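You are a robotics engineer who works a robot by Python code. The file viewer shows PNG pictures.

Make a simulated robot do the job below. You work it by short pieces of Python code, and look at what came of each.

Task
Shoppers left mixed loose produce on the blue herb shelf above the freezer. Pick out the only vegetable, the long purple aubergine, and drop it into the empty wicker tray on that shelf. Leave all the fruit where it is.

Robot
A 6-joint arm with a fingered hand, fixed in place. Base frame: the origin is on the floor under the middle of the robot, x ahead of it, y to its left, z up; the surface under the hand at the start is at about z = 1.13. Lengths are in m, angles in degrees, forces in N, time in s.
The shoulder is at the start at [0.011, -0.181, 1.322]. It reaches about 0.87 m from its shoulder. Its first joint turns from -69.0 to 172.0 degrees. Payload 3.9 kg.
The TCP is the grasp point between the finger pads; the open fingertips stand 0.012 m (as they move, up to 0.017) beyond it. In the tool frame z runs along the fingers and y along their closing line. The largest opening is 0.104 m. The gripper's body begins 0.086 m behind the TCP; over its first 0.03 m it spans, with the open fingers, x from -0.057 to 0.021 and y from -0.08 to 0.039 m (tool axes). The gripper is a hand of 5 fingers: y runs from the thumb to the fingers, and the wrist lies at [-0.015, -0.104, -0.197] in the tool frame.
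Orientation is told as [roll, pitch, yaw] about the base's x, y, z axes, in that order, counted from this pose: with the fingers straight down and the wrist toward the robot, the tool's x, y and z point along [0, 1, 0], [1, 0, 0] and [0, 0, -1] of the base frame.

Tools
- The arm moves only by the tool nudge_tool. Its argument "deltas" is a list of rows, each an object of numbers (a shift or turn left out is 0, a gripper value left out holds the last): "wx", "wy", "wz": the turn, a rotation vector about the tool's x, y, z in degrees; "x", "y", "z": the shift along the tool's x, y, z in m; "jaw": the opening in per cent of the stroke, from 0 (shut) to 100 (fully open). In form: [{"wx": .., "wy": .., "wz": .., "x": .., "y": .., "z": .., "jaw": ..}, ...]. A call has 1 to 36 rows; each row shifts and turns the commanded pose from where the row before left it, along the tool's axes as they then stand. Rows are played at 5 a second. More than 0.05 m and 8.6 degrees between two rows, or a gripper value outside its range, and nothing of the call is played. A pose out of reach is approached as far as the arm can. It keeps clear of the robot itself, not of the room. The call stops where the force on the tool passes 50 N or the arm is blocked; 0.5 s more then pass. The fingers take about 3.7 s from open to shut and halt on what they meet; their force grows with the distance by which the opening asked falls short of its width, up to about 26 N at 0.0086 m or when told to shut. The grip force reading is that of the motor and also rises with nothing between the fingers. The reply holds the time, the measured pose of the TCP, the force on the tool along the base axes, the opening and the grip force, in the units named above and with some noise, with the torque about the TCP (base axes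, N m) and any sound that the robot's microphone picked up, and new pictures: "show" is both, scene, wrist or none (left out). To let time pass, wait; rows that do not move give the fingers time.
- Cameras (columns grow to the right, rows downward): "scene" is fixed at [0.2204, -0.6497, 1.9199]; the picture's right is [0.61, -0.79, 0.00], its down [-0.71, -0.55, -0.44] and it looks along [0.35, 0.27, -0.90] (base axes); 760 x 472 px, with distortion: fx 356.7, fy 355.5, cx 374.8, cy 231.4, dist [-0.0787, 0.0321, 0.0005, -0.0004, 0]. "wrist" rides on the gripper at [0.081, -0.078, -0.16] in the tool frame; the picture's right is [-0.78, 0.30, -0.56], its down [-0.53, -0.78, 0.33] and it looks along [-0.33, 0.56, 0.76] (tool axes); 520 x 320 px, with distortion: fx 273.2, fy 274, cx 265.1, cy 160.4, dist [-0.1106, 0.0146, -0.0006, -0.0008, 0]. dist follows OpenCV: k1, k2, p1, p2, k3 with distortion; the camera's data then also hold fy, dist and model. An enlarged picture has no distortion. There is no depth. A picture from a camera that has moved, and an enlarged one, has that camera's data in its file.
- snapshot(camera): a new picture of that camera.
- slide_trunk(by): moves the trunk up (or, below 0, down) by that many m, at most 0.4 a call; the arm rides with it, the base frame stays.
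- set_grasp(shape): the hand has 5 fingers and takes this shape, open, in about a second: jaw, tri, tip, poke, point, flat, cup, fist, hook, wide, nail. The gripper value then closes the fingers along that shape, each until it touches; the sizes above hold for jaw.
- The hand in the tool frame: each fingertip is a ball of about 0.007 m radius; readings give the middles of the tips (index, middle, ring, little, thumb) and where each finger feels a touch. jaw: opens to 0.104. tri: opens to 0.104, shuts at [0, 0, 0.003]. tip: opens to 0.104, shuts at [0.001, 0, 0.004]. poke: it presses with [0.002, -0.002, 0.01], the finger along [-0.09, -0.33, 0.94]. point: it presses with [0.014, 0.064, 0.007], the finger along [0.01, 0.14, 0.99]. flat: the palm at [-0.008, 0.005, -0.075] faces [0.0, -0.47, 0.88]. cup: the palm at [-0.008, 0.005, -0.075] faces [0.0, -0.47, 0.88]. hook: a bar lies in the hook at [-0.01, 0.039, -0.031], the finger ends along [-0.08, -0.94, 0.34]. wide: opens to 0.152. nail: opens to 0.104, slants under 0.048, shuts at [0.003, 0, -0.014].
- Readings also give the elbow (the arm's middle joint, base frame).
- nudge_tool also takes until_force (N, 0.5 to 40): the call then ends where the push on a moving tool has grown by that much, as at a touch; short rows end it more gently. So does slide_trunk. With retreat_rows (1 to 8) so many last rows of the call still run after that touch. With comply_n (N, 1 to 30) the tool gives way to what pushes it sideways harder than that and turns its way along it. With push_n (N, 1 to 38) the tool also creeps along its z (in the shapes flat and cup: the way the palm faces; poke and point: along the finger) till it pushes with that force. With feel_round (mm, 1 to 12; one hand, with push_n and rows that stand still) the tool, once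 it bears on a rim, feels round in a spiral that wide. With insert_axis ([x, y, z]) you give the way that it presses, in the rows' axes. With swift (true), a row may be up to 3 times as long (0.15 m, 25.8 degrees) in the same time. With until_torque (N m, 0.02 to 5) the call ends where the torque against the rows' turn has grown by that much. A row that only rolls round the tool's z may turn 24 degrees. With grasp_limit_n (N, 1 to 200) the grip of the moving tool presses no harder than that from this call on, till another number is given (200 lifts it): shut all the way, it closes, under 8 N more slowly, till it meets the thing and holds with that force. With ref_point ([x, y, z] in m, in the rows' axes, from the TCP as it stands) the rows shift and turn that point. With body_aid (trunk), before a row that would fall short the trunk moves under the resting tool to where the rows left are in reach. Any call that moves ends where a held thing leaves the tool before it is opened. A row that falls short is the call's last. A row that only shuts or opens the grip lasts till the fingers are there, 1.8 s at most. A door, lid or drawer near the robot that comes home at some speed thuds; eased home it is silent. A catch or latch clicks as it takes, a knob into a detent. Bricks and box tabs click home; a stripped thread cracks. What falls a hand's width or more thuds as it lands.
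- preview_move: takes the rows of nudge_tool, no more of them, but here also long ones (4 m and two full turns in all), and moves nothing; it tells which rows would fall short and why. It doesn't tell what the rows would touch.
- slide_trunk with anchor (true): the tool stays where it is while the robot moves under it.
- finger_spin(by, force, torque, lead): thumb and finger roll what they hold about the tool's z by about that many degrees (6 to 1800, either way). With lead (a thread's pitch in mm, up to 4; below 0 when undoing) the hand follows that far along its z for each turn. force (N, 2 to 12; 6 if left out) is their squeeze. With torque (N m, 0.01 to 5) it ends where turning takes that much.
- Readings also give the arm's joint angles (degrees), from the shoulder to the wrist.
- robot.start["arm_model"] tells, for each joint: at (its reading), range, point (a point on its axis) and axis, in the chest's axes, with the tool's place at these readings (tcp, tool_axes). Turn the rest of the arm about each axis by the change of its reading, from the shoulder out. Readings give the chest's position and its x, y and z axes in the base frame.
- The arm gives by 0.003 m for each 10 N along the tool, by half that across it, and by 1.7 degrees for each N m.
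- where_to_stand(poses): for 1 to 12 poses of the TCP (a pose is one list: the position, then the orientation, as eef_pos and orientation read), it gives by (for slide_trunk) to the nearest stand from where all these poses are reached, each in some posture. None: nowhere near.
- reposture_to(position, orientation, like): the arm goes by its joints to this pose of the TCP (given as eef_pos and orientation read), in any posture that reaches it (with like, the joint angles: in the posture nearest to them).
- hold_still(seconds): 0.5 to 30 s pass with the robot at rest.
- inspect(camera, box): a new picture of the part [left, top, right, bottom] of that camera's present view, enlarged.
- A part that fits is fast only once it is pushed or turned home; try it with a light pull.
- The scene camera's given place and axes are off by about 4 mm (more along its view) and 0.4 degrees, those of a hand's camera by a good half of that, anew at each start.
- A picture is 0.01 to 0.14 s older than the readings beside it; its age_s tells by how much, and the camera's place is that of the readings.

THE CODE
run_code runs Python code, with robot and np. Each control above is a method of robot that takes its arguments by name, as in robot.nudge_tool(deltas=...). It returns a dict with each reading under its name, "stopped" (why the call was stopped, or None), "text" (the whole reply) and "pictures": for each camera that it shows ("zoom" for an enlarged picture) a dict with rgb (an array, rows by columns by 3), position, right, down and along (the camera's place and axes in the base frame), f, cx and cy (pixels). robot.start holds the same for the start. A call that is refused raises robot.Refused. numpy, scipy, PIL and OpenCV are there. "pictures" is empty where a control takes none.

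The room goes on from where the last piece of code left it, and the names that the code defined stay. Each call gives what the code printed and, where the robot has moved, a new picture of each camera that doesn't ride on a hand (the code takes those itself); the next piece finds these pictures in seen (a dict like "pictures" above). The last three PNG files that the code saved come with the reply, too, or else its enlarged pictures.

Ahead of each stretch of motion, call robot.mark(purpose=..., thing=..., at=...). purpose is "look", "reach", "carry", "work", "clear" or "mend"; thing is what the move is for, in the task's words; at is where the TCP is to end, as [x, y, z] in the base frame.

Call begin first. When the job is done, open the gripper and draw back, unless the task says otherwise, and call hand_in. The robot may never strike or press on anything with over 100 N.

Request:
begin()

```text
The code runs in /workdir/runs/start0.
time: 0.0
eef_pos: [0.3715, -0.2374, 1.3706]
orientation: [0.0, 0.1, 0.0]
force: [0.0, 0.3, -0.8]
ft_torque: [0.02, 0.01, 0.0]
gripper_width: 0.1037
grip_force: 0.0
shape: jaw
fingertips: [[0.0063, 0.0578, 0.0027], [-0.0114, 0.0582, 0.0041], [-0.0279, 0.0595, 0.0], [-0.0429, 0.0564, -0.0191], [0.0007, -0.0595, 0.002]]
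joint angles: [12.2, 147.4, 0.0, 114.2, -43.2, 45.7, -162.0]
elbow: [-0.017, -0.3601, 1.6021]
trunk travel left (down, up): [-0.424, 0.033]
chest position: [-0.0279, -0.0041, 1.3218]
chest axes: [[1.0, -0.0002, -0.0034], [0.0002, 1.0, 0.0029], [0.0034, -0.0029, 1.0]]
at 0 s; pictures: scene
```

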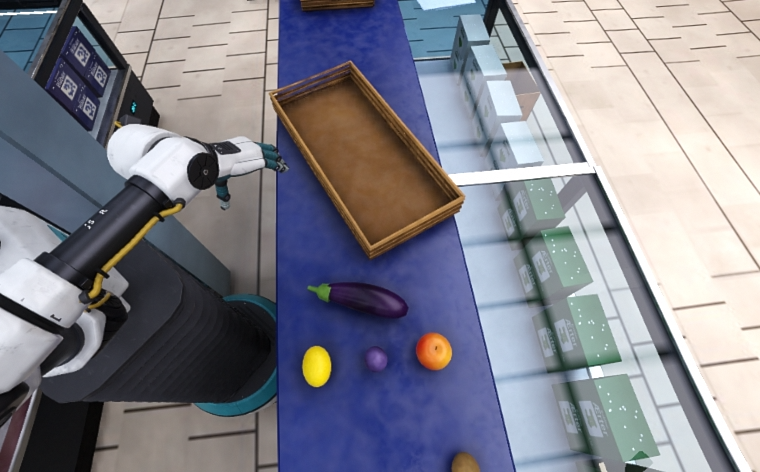

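```python
from PIL import Image
print(robot.start.keys())
print(robot.start['arm_model'])
p=robot.start['pictures']['scene']
print({k:v for k,v in p.items() if k!='rgb'})
z=robot.inspect(camera='scene',box=[280,250,470,400])
Image.fromarray(z['pictures']['zoom']['rgb']).save('z1.png')
print({k:v for k,v in z['pictures']['zoom'].items() if k!='rgb'})
w=robot.snapshot(camera='wrist')
print({k:v for k,v in w['pictures']['wrist'].items() if k!='rgb'})
Image.fromarray(w['pictures']['wrist']['rgb']).resize((1040,640)).save('w.png')
Image.fromarray(p['rgb']).resize((1520,944),Image.LANCZOS).save('s.png')
```

```text
dict_keys(['stopped', 'text', 'time', 'eef_pos', 'orientation', 'force', 'ft_torque', 'gripper_width', 'grip_force', 'shape', 'fingertips', 'joint angles', 'elbow', 'trunk travel left (down, up)', 'chest position', 'chest axes', 'pictures', 'arm_model'])
{'at': [12.18, 147.37, 0.0, 114.23, -43.18, 45.67, -161.97], 'range': [[-66.0, 170.0], [-23.0, 147.0], [0.0, 0.0], [2.0, 144.0], [-164.0, 164.0], [-115.0, 115.0], [-172.0, 172.0]], 'point': [[0.0403, -0.1077, 0.0014], [0.0403, -0.1774, 0.0016], [0.0227, -0.2307, 0.0835], [0.0108, -0.355, 0.2809], [0.1114, -0.3482, 0.2917], [0.2949, -0.2441, 0.2498], [0.3282, -0.2443, 0.206]], 'axis': [[0.0, -1.0, 0.0029], [-0.9775, -0.0006, -0.2107], [0.0, 0.0, 0.0], [-0.1136, 0.8437, 0.5246], [0.9643, 0.2208, -0.1463], [-0.2466, 0.9501, -0.1913], [0.6047, -0.0034, -0.7965]], 'slides': [False, False, False, False, False, False, False], 'tcp': [0.4001, -0.2299, 0.0528], 'tool_axes': [[0.0, 1.0, -0.0043], [1.0, 0.0, 0.0036], [0.0036, -0.0043, -1.0]]}
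{'position': array([ 0.2204, -0.6497,  1.9199]), 'right': array([ 0.6123, -0.7906,  0.    ]), 'down': array([-0.711 , -0.5506, -0.4373]), 'along': array([ 0.3458,  0.2678, -0.8993]), 'f': 356.7, 'cx': 374.8, 'cy': 231.4, 'fy': 355.5, 'dist': array([-0.0787,  0.0321,  0.0005, -0.0004,  0.    ]), 'model': 'radial', 'age_s': 0.103}
{'position': array([ 0.2204, -0.6497,  1.9199]), 'right': array([ 0.6123, -0.7906,  0.    ]), 'down': array([-0.711 , -0.5506, -0.4373]), 'along': array([ 0.3458,  0.2678, -0.8993]), 'f': 1094.6, 'cx': 378.9, 'cy': -57.5, 'age_s': 0.103}
{'position': array([ 0.2926, -0.1581,  1.5295]), 'right': array([ 0.295 , -0.7783,  0.5543]), 'down': array([-0.7766, -0.5333, -0.3356]), 'along': array([ 0.5568, -0.3314, -0.7617]), 'f': 273.2, 'cx': 265.1, 'cy': 160.4, 'fy': 274.0, 'dist': array([-0.1106,  0.0146, -0.0006, -0.0008,  0.    ]), 'model': 'radial', 'age_s': 0.098}
at 0 s; pictures: z1.png, w.png, s.png
```

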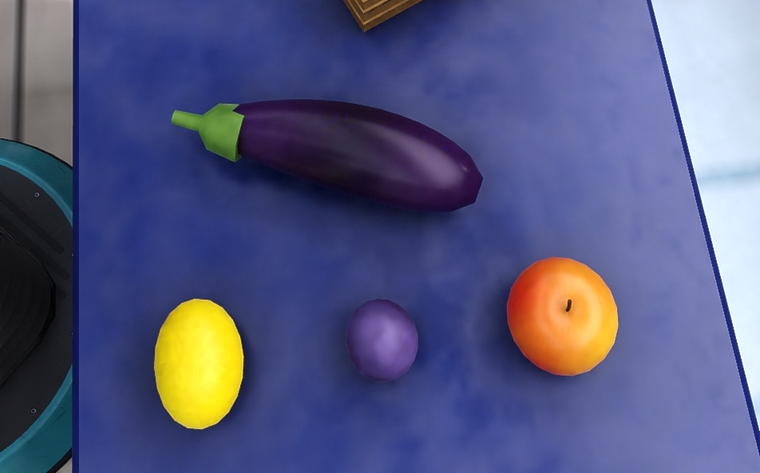

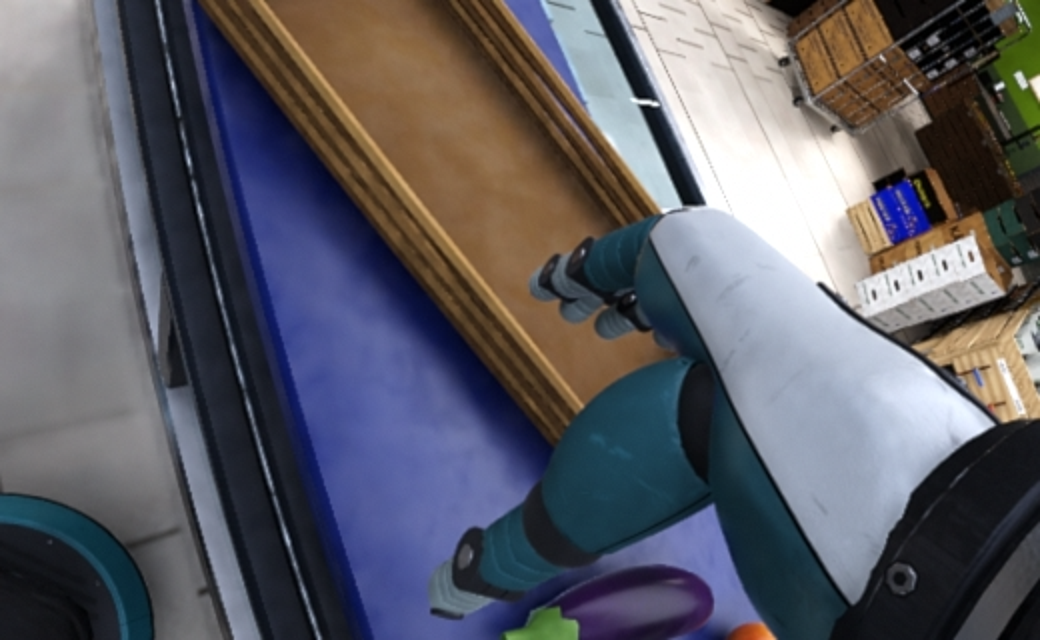

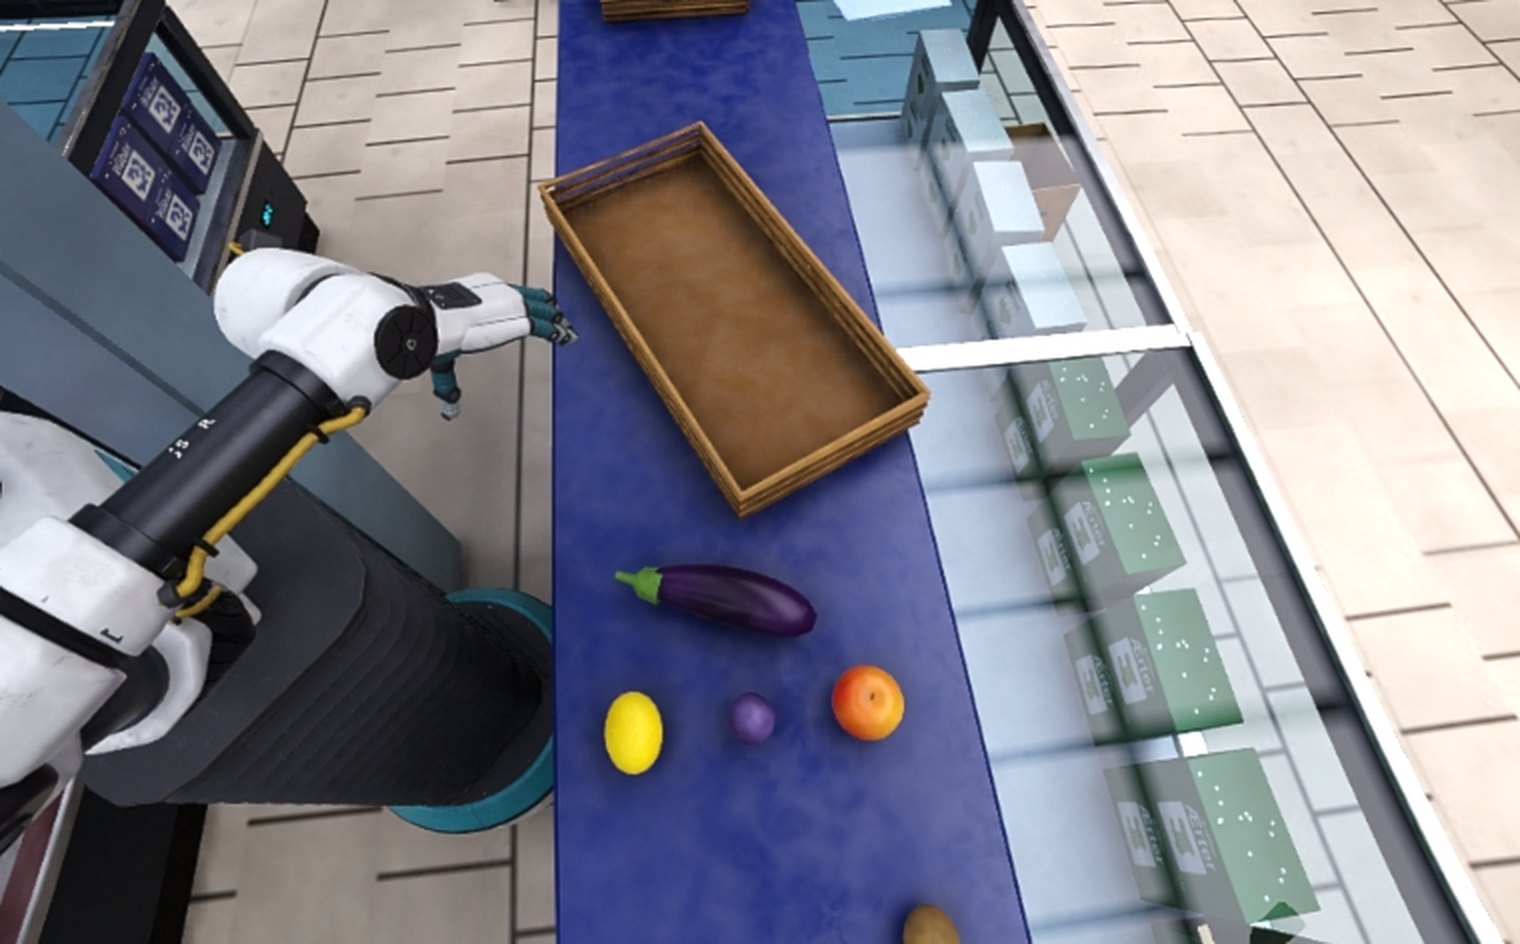

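```python
import cv2
from scipy.spatial.transform import Rotation as Rot
def ray(p,u,v):
    if 'dist' in p:
        K=np.array([[p['f'],0,p['cx']],[0,p.get('fy',p['f']),p['cy']],[0,0,1]])
        x,y=cv2.undistortPointsIter(np.array([[[u,v]]],float),K,np.array(p['dist']),None,None,(3,100,1e-9))[0,0]
    else:
        x=(u-p['cx'])/p['f'];y=(v-p['cy'])/p['f']
    d=p['along']+x*p['right']+y*p['down']
    return np.array(p['position']),d/np.linalg.norm(d)
def atz(p,u,v,z):
    o,d=ray(p,u,v);return o+d*(z-o[2])/d[2]
def tri(rs):
    A=np.zeros((3,3));b=np.zeros(3)
    for o,d in rs:
        M=np.eye(3)-np.outer(d,d);A+=M;b+=M@o
    X=np.linalg.solve(A,b)
    return X,[np.linalg.norm(np.cross(X-o,d)) for o,d in rs]
def proj(p,X):
    v=np.array(X)-p['position'];x=v@p['right']/(v@p['along']);y=v@p['down']/(v@p['along'])
    if 'dist' in p:
        k1,k2,p1,p2,k3=p['dist'];r2=x*x+y*y;s=1+k1*r2+k2*r2*r2
        x,y=x*s+2*p1*x*y+p2*(r2+2*x*x),y*s+p1*(r2+2*y*y)+2*p2*x*y
    return np.array([p['cx']+p['f']*x,p['cy']+p.get('fy',p['f'])*y])
np.set_printoptions(precision=4,suppress=True)
S=robot.start['pictures']['scene'];Z=z['pictures']['zoom'];W=w['pictures']['wrist']
print('aub end',tri([ray(Z,482,180),ray(W,714/2,603/2)]))
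print('calyx corner',tri([ray(Z,238,104),ray(W,557/2,606/2)]))
for n,(u,v) in dict(stem=(173,117),calyx=(240,132),mid=(350,148),mid2=(410,165),end=(482,182),top=(355,103),bot=(340,190),lemon=(199,363),plum=(382,340),apple=(563,316)).items():
    print(n,atz(Z,u,v,1.155))
for n,(u,v) in dict(a=(540,186),b=(701,123),c=(929,394),d=(741,497)).items():
    print(n,atz(S,u/2,v/2,1.19))
print('tray foot',atz(Z,364,31,1.13))
for u,v in [(556,900),(556,400),(558,50),(1025,930),(830,130)]:
    print('edge',atz(S,u/2,v/2,1.13))
for u,v in [(196,20),(270,330),(365,630)]:
    print('edge w',atz(W,u/2,v/2,1.13))
z2=robot.inspect(camera='scene',box=[270,0,420,90])
Image.fromarray(z2['pictures']['zoom']['rgb']).save('z2.png')
z3=robot.inspect(camera='scene',box=[250,50,490,270])
Image.fromarray(z3['pictures']['zoom']['rgb']).save('z3.png')
z4=robot.inspect(camera='wrist',box=[220,230,400,320])
Image.fromarray(z4['pictures']['zoom']['rgb']).save('z4.png')
```

```text
aub end (array([ 0.4101, -0.5936,  1.1651]), [np.float64(0.00047749945458923175), np.float64(0.00047749945458906327)])
calyx corner (array([ 0.3513, -0.4226,  1.1614]), [np.float64(0.0033399568968542274), np.float64(0.0033399568968543853)])
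stem [ 0.313  -0.3902  1.155 ]
calyx [ 0.3342 -0.4357  1.155 ]
mid [ 0.3733 -0.5053  1.155 ]
mid2 [ 0.3897 -0.5464  1.155 ]
end [ 0.411  -0.5937  1.155 ]
top [ 0.4016 -0.4875  1.155 ]
bot [ 0.3455 -0.5184  1.155 ]
lemon [ 0.2004 -0.5162  1.155 ]
plum [ 0.285  -0.6023  1.155 ]
apple [ 0.3708 -0.6884  1.155 ]
a [0.6674 0.0767 1.19  ]
b [ 0.9108 -0.0219  1.19  ]
c [ 0.706  -0.5463  1.19  ]
d [ 0.4617 -0.4508  1.19  ]
tray foot [ 0.457  -0.4519  1.13  ]
edge [ 0.0353 -0.5557  1.13  ]
edge [ 0.4424 -0.1607  1.13  ]
edge [0.9655 0.36   1.13  ]
edge [ 0.2908 -0.9297  1.13  ]
edge [ 1.0836 -0.1473  1.13  ]
edge w [0.6464 0.057  1.13  ]
edge w [ 0.4463 -0.143   1.13  ]
edge w [ 0.2937 -0.299   1.13  ]
at 0 s; pictures: z2.png, z3.png, z4.png
```

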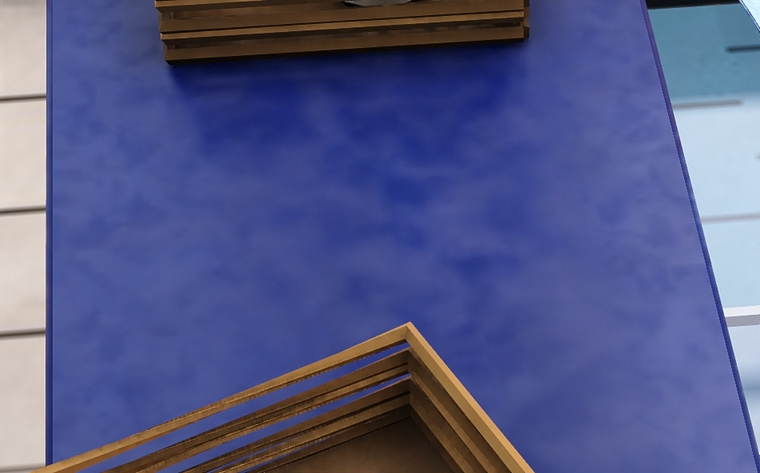

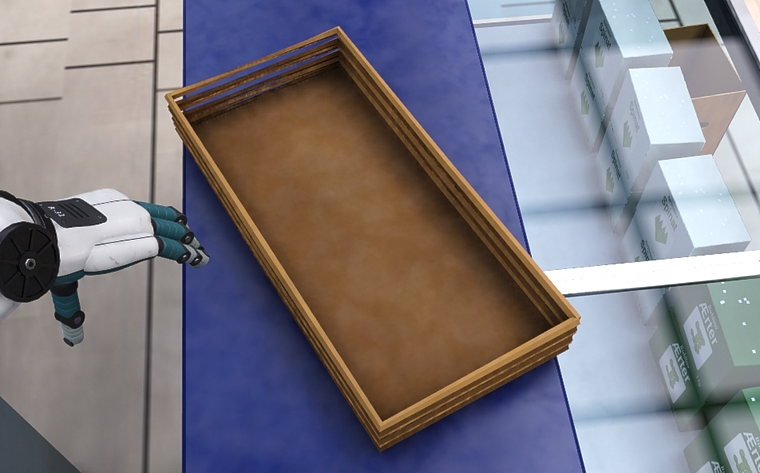

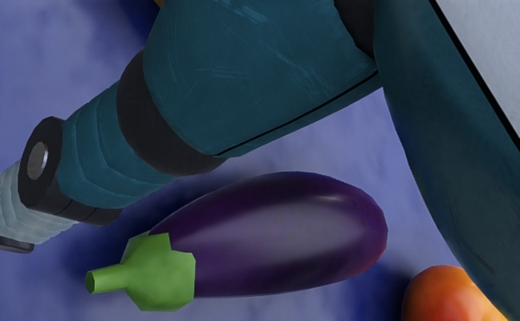

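```python
Z4=z4['pictures']['zoom'];Z3=z3['pictures']['zoom']
z5=robot.inspect(camera='scene',box=[298,262,422,338]);Z5=z5['pictures']['zoom']
Image.fromarray(Z5['rgb']).resize((1520,2*Z5['rgb'].shape[0]),Image.LANCZOS).save('z5.png')
Image.fromarray(Z4['rgb']).resize((1560,3*Z4['rgb'].shape[0]),Image.LANCZOS).save('z4.png')
print('stem',tri([ray(Z,173,117),ray(Z4,90,282)]))
print('end',tri([ray(Z,482,180),ray(Z4,387,232)]))
# shelf edge: intersection of two planes
def plane(p,a,b):
    o,d1=ray(p,*a);_,d2=ray(p,*b);n=np.cross(d1,d2);n/=np.linalg.norm(n);return n,n@o
z6=robot.inspect(camera='wrist',box=[60,0,330,320]);Z6=z6['pictures']['zoom']
print(Z6['rgb'].shape)
Image.fromarray(Z6['rgb']).resize((2*Z6['rgb'].shape[1],2*Z6['rgb'].shape[0]),Image.LANCZOS).save('z6.png')
```

```text
stem (array([ 0.3163, -0.3901,  1.1546]), [np.float64(0.0032448170286064324), np.float64(0.0032448170286065283)])
end (array([ 0.4103, -0.5935,  1.1646]), [np.float64(0.0005776417147772592), np.float64(0.0005776417147771805)])
(321, 520, 3)
at 0 s; pictures: z5.png, z4.png, z6.png
```

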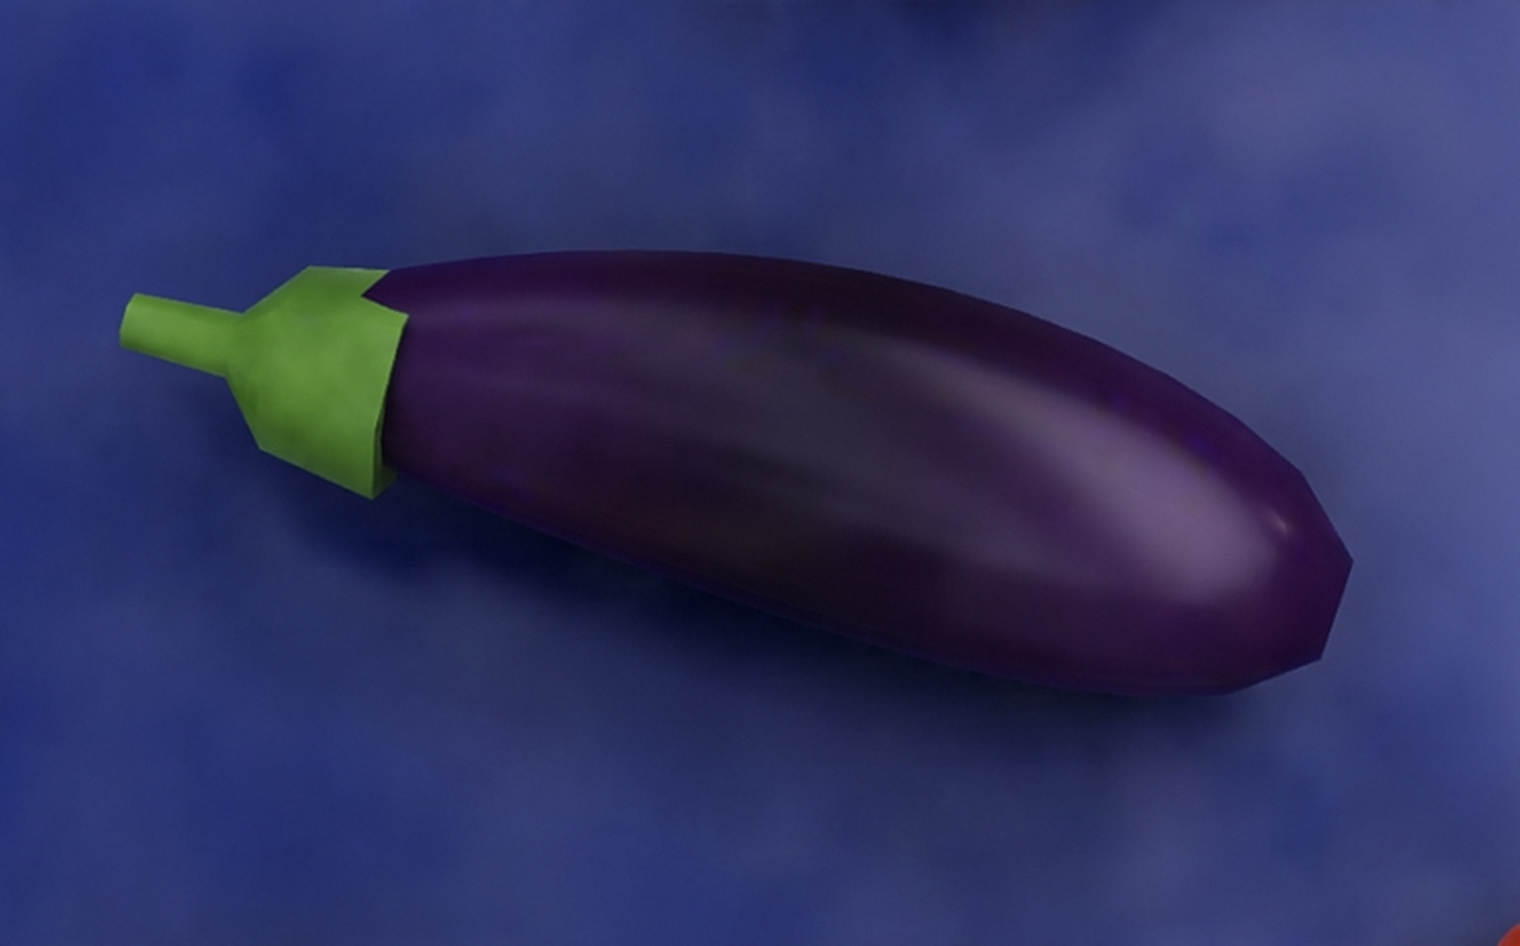

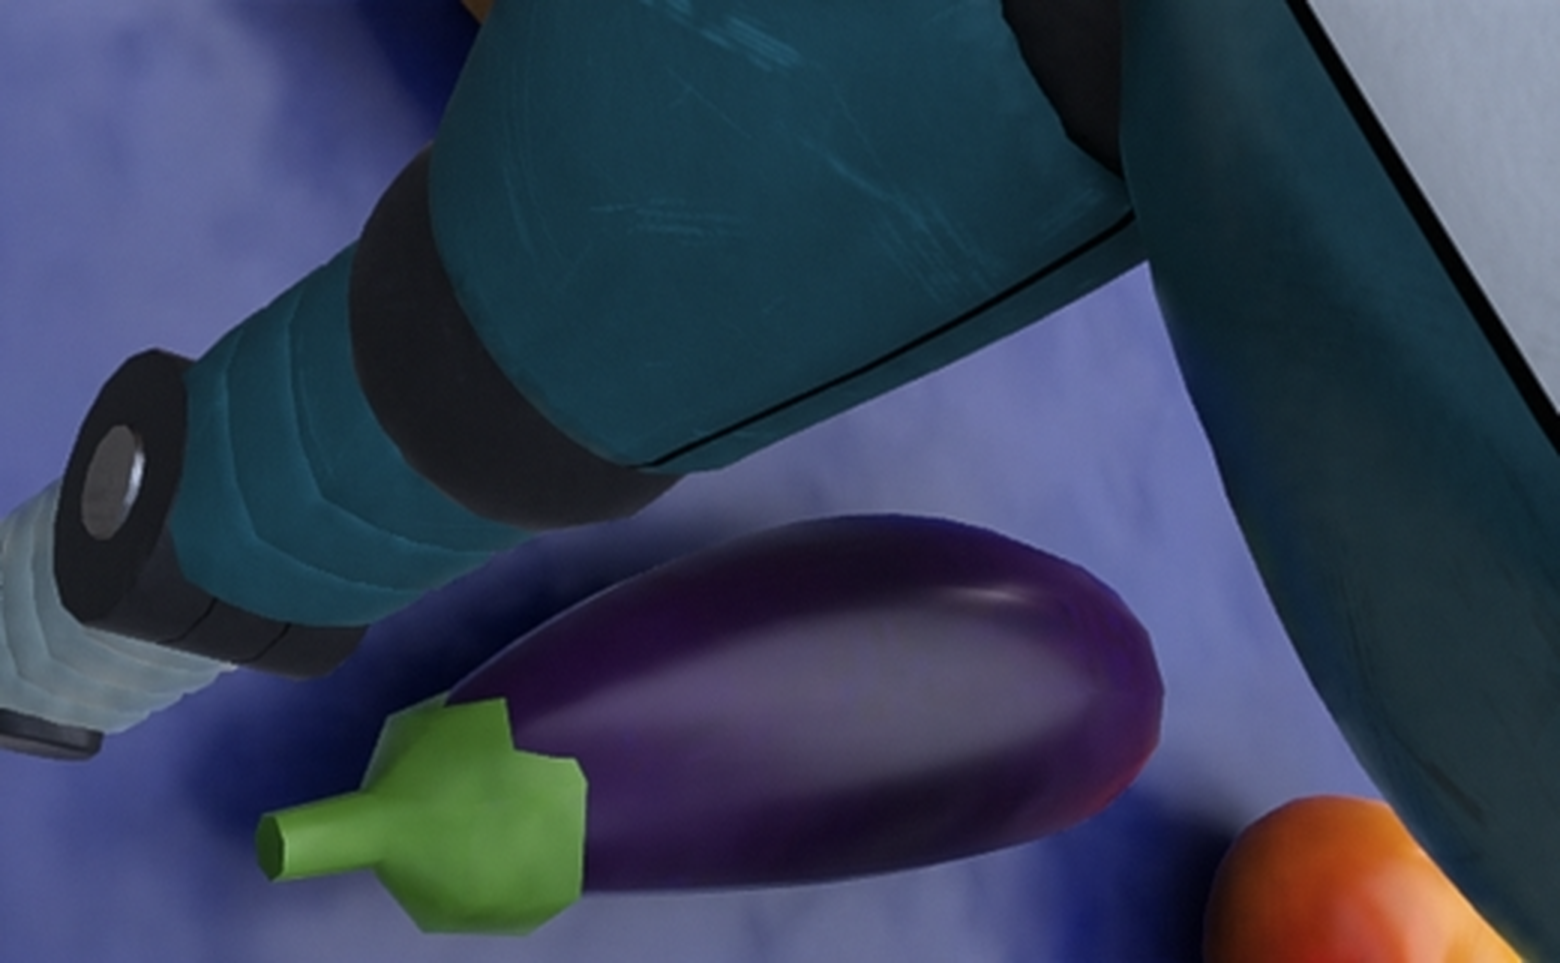

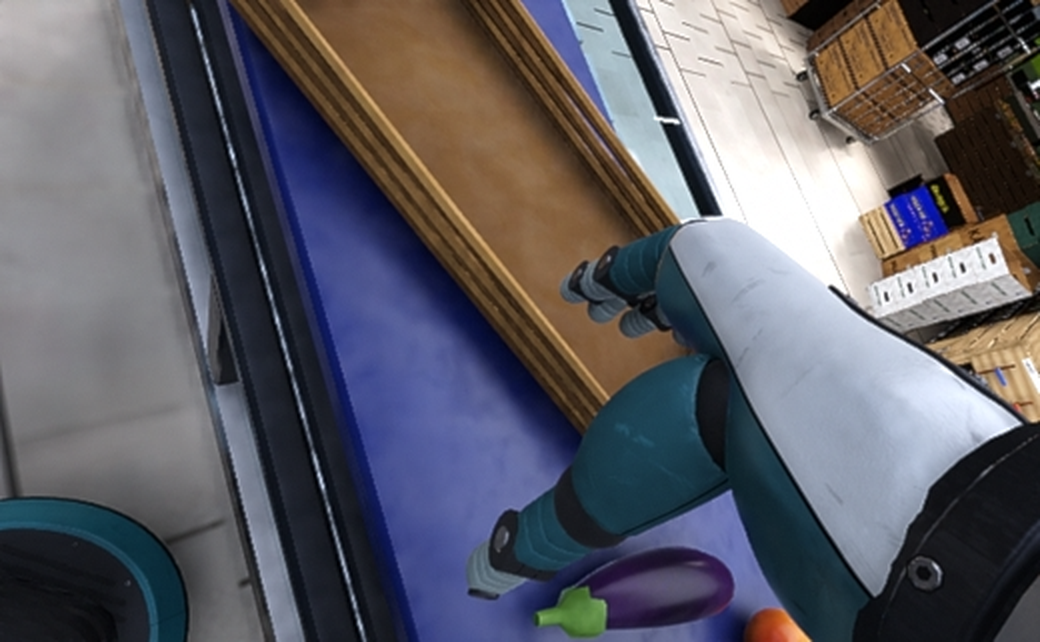

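```python
for a,b in [((128,320),(272,846)),((362,295),(514,748)),((408,316),(577,759)),((389,270),(505,699))]:
    print(tri([ray(Z5,a[0]/2,a[1]/2),ray(Z4,b[0]/3,b[1]/3)]))
prs=[((440,263),(400,472)),((600,251),(540,528)),((760,257),(680,583)),((900,277),(815,628)),((1040,318),(950,665)),((1170,375),(1090,690)),((1300,470),(1230,692)),((1352,560),(1321,658))]
C=[];D=[]
for a,b in prs:
    A=atz(Z5,a[0]/2,a[1]/2,1.16);B=atz(Z5,b[0]/2,b[1]/2,1.16)
    C.append((A+B)/2);D.append(np.linalg.norm(A-B)*0.97);print(C[-1],D[-1])
C=np.array(C);D=np.array(D)
ds=np.gradient(np.r_[0,np.cumsum(np.linalg.norm(np.diff(C,axis=0),axis=1))]);ds[-1]/=2;ds[0]*=1.4
print('com',(C*(D**2*ds)[:,None]).sum(0)/(D**2*ds).sum())
d=C[5]-C[1];print('axis',np.degrees(np.arctan2(d[1],d[0])))
# shelf edge and tray lines
def line(p1,p2,y):
    A=np.array([p1[0],p2[0],[0,1,0]]);return np.linalg.solve(A,[p1[1],p2[1],y])
e1=plane(Z3,(186,10),(186,465));e2=plane(Z6,(232/2,15/2),(415/2,635/2))
print('shelf',line(e1,e2,-0.3),line(e1,e2,0.0))
e1=plane(Z3,(166,97),(381,431));e2=plane(Z6,(277/2,0),(601/2,403/2))
print('rim',line(e1,e2,-0.4),line(e1,e2,0.0))
for zz in (1.19,1.20,1.21): print([atz(Z3,u,v,zz) for u,v in [(166,97),(339,27),(580,318),(381,431)]])
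```

```text
(array([ 0.3164, -0.3903,  1.155 ]), [np.float64(0.0031913708685536155), np.float64(0.003191370868553619)])
(array([ 0.3439, -0.4247,  1.1682]), [np.float64(0.0030808324646295565), np.float64(0.003080832464629538)])
(array([ 0.3455, -0.4351,  1.1728]), [np.float64(0.0033624600828063298), np.float64(0.0033624600828063107)])
(array([ 0.3513, -0.4239,  1.1632]), [np.float64(0.0031435586365803334), np.float64(0.0031435586365804145)])
[ 0.3385 -0.4394  1.16  ] 0.037853219211908595
[ 0.352  -0.4633  1.16  ] 0.05024775656632134
[ 0.3643 -0.4881  1.16  ] 0.05925916031702821
[ 0.3748 -0.5113  1.16  ] 0.06353633153826835
[ 0.3843 -0.535   1.16  ] 0.0627712032568841
[ 0.393  -0.5584  1.16  ] 0.05663535329595889
[ 0.4004 -0.5825  1.16  ] 0.04037094475148931
[ 0.4039 -0.5954  1.16  ] 0.01776936076395936
com [ 0.3724 -0.5096  1.16  ]
axis -66.7147660806747
shelf [ 0.298  -0.3     1.1242] [0.5979 0.     1.1113]
rim [ 0.4782 -0.4     1.1919] [0.6346 0.     1.1899]
[array([0.6642, 0.0759, 1.19  ]), array([ 0.913 , -0.0209,  1.19  ]), array([ 0.7072, -0.5471,  1.19  ]), array([ 0.4577, -0.4536,  1.19  ])]
[array([0.6581, 0.066 , 1.2   ]), array([ 0.9035, -0.0295,  1.2   ]), array([ 0.7005, -0.5485,  1.2   ]), array([ 0.4544, -0.4563,  1.2   ])]
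[array([0.652, 0.056, 1.21 ]), array([ 0.894 , -0.0381,  1.21  ]), array([ 0.6938, -0.5499,  1.21  ]), array([ 0.4512, -0.459 ,  1.21  ])]
at 0 s; pictures: none, as the robot has not moved
```

```python
from scipy.spatial.transform import Slerp
R0=np.array([[0,1,0],[1,0,0],[0,0,-1.]]).T
def RR(o): return Rot.from_euler('xyz',o,degrees=True).as_matrix()@R0
def rows(p0,o0,poses):
    out=[];p=np.array(p0,float);R=RR(o0)
    for q in poses:
        P=np.array(q[0],float);Rn=RR(q[1])
        d=R.T@(P-p);wv=Rot.from_matrix(R.T@Rn).as_rotvec(degrees=True)
        r=dict(x=float(d[0]),y=float(d[1]),z=float(d[2]),wx=float(wv[0]),wy=float(wv[1]),wz=float(wv[2]))
        if len(q)>2 and q[2] is not None:r['jaw']=float(q[2])
        out.append(r);p=P;R=Rn
    return out
def bez(pts,o0,o1,n,j0=None,j1=None):
    pts=np.array(pts,float);T=np.linspace(0,1,400)
    from math import comb
    m=len(pts)-1
    B=sum(comb(m,i)*((1-T)**(m-i)*T**i)[:,None]*pts[i] for i in range(m+1))
    L=np.r_[0,np.cumsum(np.linalg.norm(np.diff(B,axis=0),axis=1))];L/=L[-1]
    res=[]
    for k in range(1,n+1):
        t=k/n;s=t*t*(3-2*t)
        P=[np.interp(s,L,B[:,i]) for i in range(3)]
        res.append((P,np.array(o0)+(np.array(o1)-np.array(o0))*s,None if j0 is None else j0+(j1-j0)*s))
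    return res
p0=robot.start['eef_pos'];o0=robot.start['orientation']
G=np.array([0.3735,-0.508,1.153]);og=[0,0,23.3]
pre=G+[0,0,0.085]
path1=bez([p0,[0.372,-0.40,1.36],[G[0],G[1],1.33],pre],o0,og,14)
path2=bez([pre,G],og,og,6)
print(robot.preview_move(deltas=rows(p0,o0,path1+path2))['text'])
Pl=np.array([0.652,-0.323,1.165]);op=[0,0,-18]
print(robot.preview_move(deltas=rows(p0,o0,[(pre,og),(G,og),(G+[0,0,0.11],og),([0.5,-0.42,1.28],[0,0,3]),(Pl+[0,0,0.09],op),(Pl,op),(Pl+[-0.03,0,0.16],op)]))['text'])
print(robot.where_to_stand(poses=[list(G)+og,list(Pl)+op])['text'])
```

```text
would fall short: row 6, 7, 8, 9, 11, 12, 13, 15, 16, 17, 18, 19, 20 (row 6: joint 6 at its end (1 is at the shoulder); short by 0.034 m and 3.0 degrees; the last pose is in reach with the trunk moved by -0.2 m; with body_aid the robot looks for a place from which the rows are in reach)
fingertips at the last pose, as now bent (base frame): [[0.424, -0.478, 1.151], [0.432, -0.493, 1.15], [0.439, -0.509, 1.154], [0.443, -0.524, 1.173], [0.319, -0.53, 1.152]]
would fall short: row 1, 2, 3, 4, 5, 6, 7 (row 1: joint 6 at its end (1 is at the shoulder); short by 0.174 m and 14.0 degrees; another posture of the arm reaches the last pose; with body_aid the robot looks for a place from which the rows are in reach)
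fingertips at the last pose, as now bent (base frame): [[0.679, -0.334, 1.324], [0.674, -0.351, 1.323], [0.669, -0.367, 1.327], [0.663, -0.381, 1.346], [0.566, -0.304, 1.325]]
by: -0.2
at 0 s; pictures: scene
```

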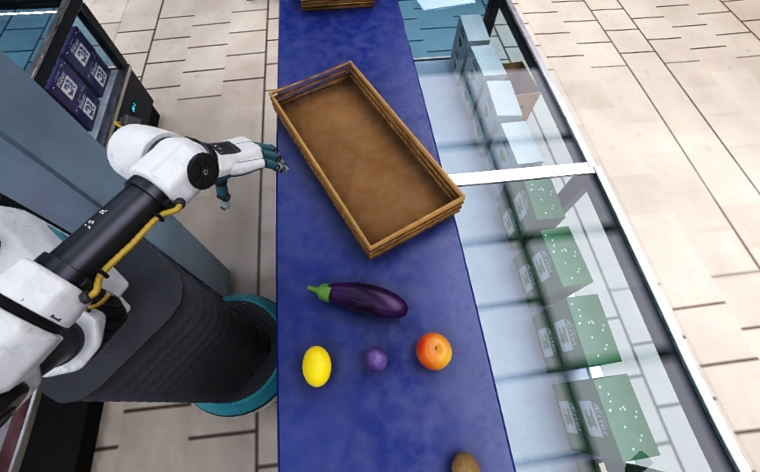

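```python
from scipy.optimize import least_squares
M=robot.start['arm_model']
q0=np.array(M['at']);rng=np.array(M['range']);PT=np.array(M['point']);AX=np.array(M['axis'])
CP=np.array(robot.start['chest position']);CA=np.array(robot.start['chest axes']).T
idx=[0,1,3,4,5,6]
def fk(q,dz=0,full=False):
    R=np.eye(3);t=np.zeros(3);pts=[]
    for i in range(7):
        pts.append(R@PT[i]+t)
        if i==2: continue
        Ri=Rot.from_rotvec(AX[i]/np.linalg.norm(AX[i])*np.radians(q[i]-q0[i])).as_matrix()
        t=t+R@(PT[i]-Ri@PT[i]);R=R@Ri
    c=CP+[0,0,dz]
    P=c+CA@(R@np.array(M['tcp'])+t);Rt=CA@R@np.array(M['tool_axes']).T
    if full:return P,Rt,[c+CA@x for x in pts]
    return P,Rt
def ik(P,o,qs,dz=0,bounded=False):
    Rt=RR(o) if np.shape(o)==(3,) else o
    def f(x):
        q=np.zeros(7);q[idx]=x;p,R=fk(q,dz)
        return np.r_[(p-P)*5,Rot.from_matrix(R@Rt.T).as_rotvec()]
    r=least_squares(f,np.array(qs,float)[idx],method='lm')
    q=np.zeros(7);q[idx]=r.x
    return q,np.linalg.norm(r.fun)
def allik(P,o,dz=0,n=40):
    rs=np.random.RandomState(0);sol=[]
    for k in range(n):
        q,e=ik(np.array(P),o,rs.uniform(rng[:,0],rng[:,1]),dz)
        q=(q+180)%360-180
        if e<1e-4 and not any(np.abs(q-s).max()<1 for s in sol):sol.append(q)
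    return sol
print(fk(q0,full=True))
for name,P,o in [('start',p0,o0),('G',G,og),('Pl',Pl,op)]:
  for dz in (0,-0.2):
    print(name,dz)
    for q in allik(P,o,dz):
        m=np.minimum(q-rng[:,0],rng[:,1]-q)[idx].min()
        if m>-35:print('  ',q.round(0),'margin',round(m),'elbow',fk(q,dz,True)[2][3])
```

```text
(array([ 0.3723, -0.2342,  1.3726]), array([[ 0.0002,  1.    ,  0.0002],
       [ 1.    , -0.0002, -0.0014],
       [-0.0014,  0.0002, -1.    ]]), [array([ 0.0124, -0.1118,  1.3228]), array([ 0.0124, -0.1815,  1.3227]), array([-0.005 , -0.235 ,  1.4046]), array([-0.0162, -0.3599,  1.6016]), array([ 0.0844, -0.3532,  1.6121]), array([ 0.2678, -0.249 ,  1.5699]), array([ 0.301 , -0.2491,  1.526 ])])
start 0
   [ 12. 177.   0. 124. 175. -31.   3.] margin -30 elbow [-0.0272 -0.1981  1.6523]
   [  76.   32.    0.  113. -130.  147. -157.] margin -32 elbow [ 0.2902 -0.3592  1.2821]
   [  12.  146.    0.  114.  -44.   46. -162.] margin 1 elbow [-0.0162 -0.3648  1.5985]
start -0.2
   [ 10. 179.   0.  83. 179. -70.  -0.] margin -32 elbow [-0.0146 -0.1892  1.4539]
   [ 10. 161.   0.  79. -17.  73. 176.] margin -14 elbow [-0.0103 -0.2867  1.4372]
G 0
G -0.2
   [ 17. 106.   0.  72. -56.  82. 141.] margin 31 elbow [ 0.0159 -0.5003  1.2165]
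   [  56.   76.    0.   95.   93. -111.   -8.] margin 4 elbow [ 0.096  -0.5025  1.1028]
   [  64.   72.    0.   70. -103.  115.  146.] margin 0 elbow [ 0.1187 -0.4957  1.1029]
   [ 22. 111.   0.  93. 125. -76. -20.] margin 36 elbow [-0.0045 -0.4903  1.2444]
Pl 0
   [  59.   23.    0.   70. -169.   93. -174.] margin -5 elbow [ 0.2889 -0.3124  1.1931]
   [-49. 169.   0.  82. 133. -16.  49.] margin -22 elbow [ 0.2784 -0.242   1.5124]
   [ 59.   8.   0.  71.  -3. -95.  11.] margin 20 elbow [ 0.3091 -0.2273  1.1803]
Pl -0.2
   [  89.    7.    0.   50.   -7. -103.    8.] margin 12 elbow [ 0.3415 -0.2198  1.1475]
   [-81. 174.   0. -29. 172. -92.   9.] margin -31 elbow [ 0.3419 -0.2175  1.1459]
   [  89.   20.    0.   52. -179.  104.  179.] margin -15 elbow [ 0.3247 -0.2925  1.1469]
   [ 129.   18.    0.  -28.  167.   62. -178.] margin -30 elbow [ 0.2372 -0.2852  1.3444]
   [-80. 162.   0. -31.  -2.  93. 178.] margin -33 elbow [ 0.3271 -0.2857  1.1451]
   [-40. 173.   0.  56. 163. -48.  19.] margin -26 elbow [ 0.2473 -0.2213  1.3544]
   [ -41.  161.    0.   47.  -18.   53. -174.] margin -14 elbow [ 0.2405 -0.2903  1.3385]
   [129.   6.   0. -32. -13. -60.  15.] margin -34 elbow [ 0.2514 -0.218   1.3507]
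at 0 s; pictures: none, as the robot has not moved
```

```python
def marg(q): return np.minimum(q-rng[:,0],rng[:,1]-q)[idx].min()
def track(qs,Pa,Ra,Pb,Rb,dza=0,dzb=0,n=8):
    sl=Slerp([0,1],Rot.from_matrix([Ra,Rb]));out=[];q=qs
    for t in np.linspace(0,1,n+1)[1:]:
        q,e=ik(np.array(Pa)*(1-t)+np.array(Pb)*t,sl(t).as_matrix(),q,dza+(dzb-dza)*t);out.append((q,e))
    return out
for dz in (0,-0.1,-0.2):
    print(dz)
    for q,e in track(q0,p0,RR(o0),G,RR(og),0,dz): print(q.round(0),round(e,3))
def Rg(yaw,tx,ty): return RR([0,0,yaw])@Rot.from_euler('XY',[tx,ty],degrees=True).as_matrix()
import time;t0=time.time()
for dz in (0,-0.1,-0.2):
  for yaw in (8,23):
    for tx in (-30,-15,0,15):
      for ty in (-30,-15,0,15,30):
        tr=track(q0,p0,RR(o0),G,Rg(yaw,tx,ty),0,dz,4);q,e=tr[-1]
        if e<1e-3 and marg(q)>-10:print(dz,yaw,tx,ty,q.round(0),round(marg(q)))
print(time.time()-t0)
```

```text
0
[  13.  134.    0.  114.  -55.   50. -161.] 0.0
[  15.  121.    0.  113.  -66.   57. -163.] 0.0
[  23.  102.    0.  111.  -79.   71. -167.] 0.0
[  28.   89.    0.  105.  -87.   83. -175.] 0.068
[  23.   89.    0.   98.  -85.   82. -186.] 0.138
[  18.   88.    0.   90.  -81.   80. -198.] 0.184
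[  12.   88.    0.   81.  -77.   78. -211.] 0.202
[   7.   87.    0.   73.  -70.   76. -224.] 0.19
-0.1
[  13.  136.    0.  113.  -53.   51. -163.] 0.0
[  16.  125.    0.  111.  -60.   57. -167.] 0.0
[  19.  113.    0.  107.  -68.   65. -172.] 0.0
[  28.   98.    0.  103.  -77.   78. -177.] 0.0
[  33.   89.    0.   97.  -83.   88. -185.] 0.043
[  30.   88.    0.   90.  -81.   88. -196.] 0.082
[  28.   88.    0.   82.  -79.   88. -206.] 0.102
[  25.   88.    0.   74.  -76.   88. -217.] 0.1
-0.2
[  14.  137.    0.  111.  -50.   52. -165.] 0.0
[  16.  129.    0.  108.  -55.   57. -170.] 0.0
[  18.  121.    0.  104.  -58.   63. -177.] 0.0
[  20.  114.    0.   99.  -61.   69. -184.] 0.0
[  22.  109.    0.   93.  -63.   74. -191.] 0.0
[  23.  106.    0.   87.  -63.   78. -200.] 0.0
[  21.  105.    0.   80.  -61.   81. -209.] 0.0
[  17.  106.    0.   72.  -56.   82. -219.] 0.0
5.141068458557129
at 0 s; pictures: none, as the robot has not moved
```

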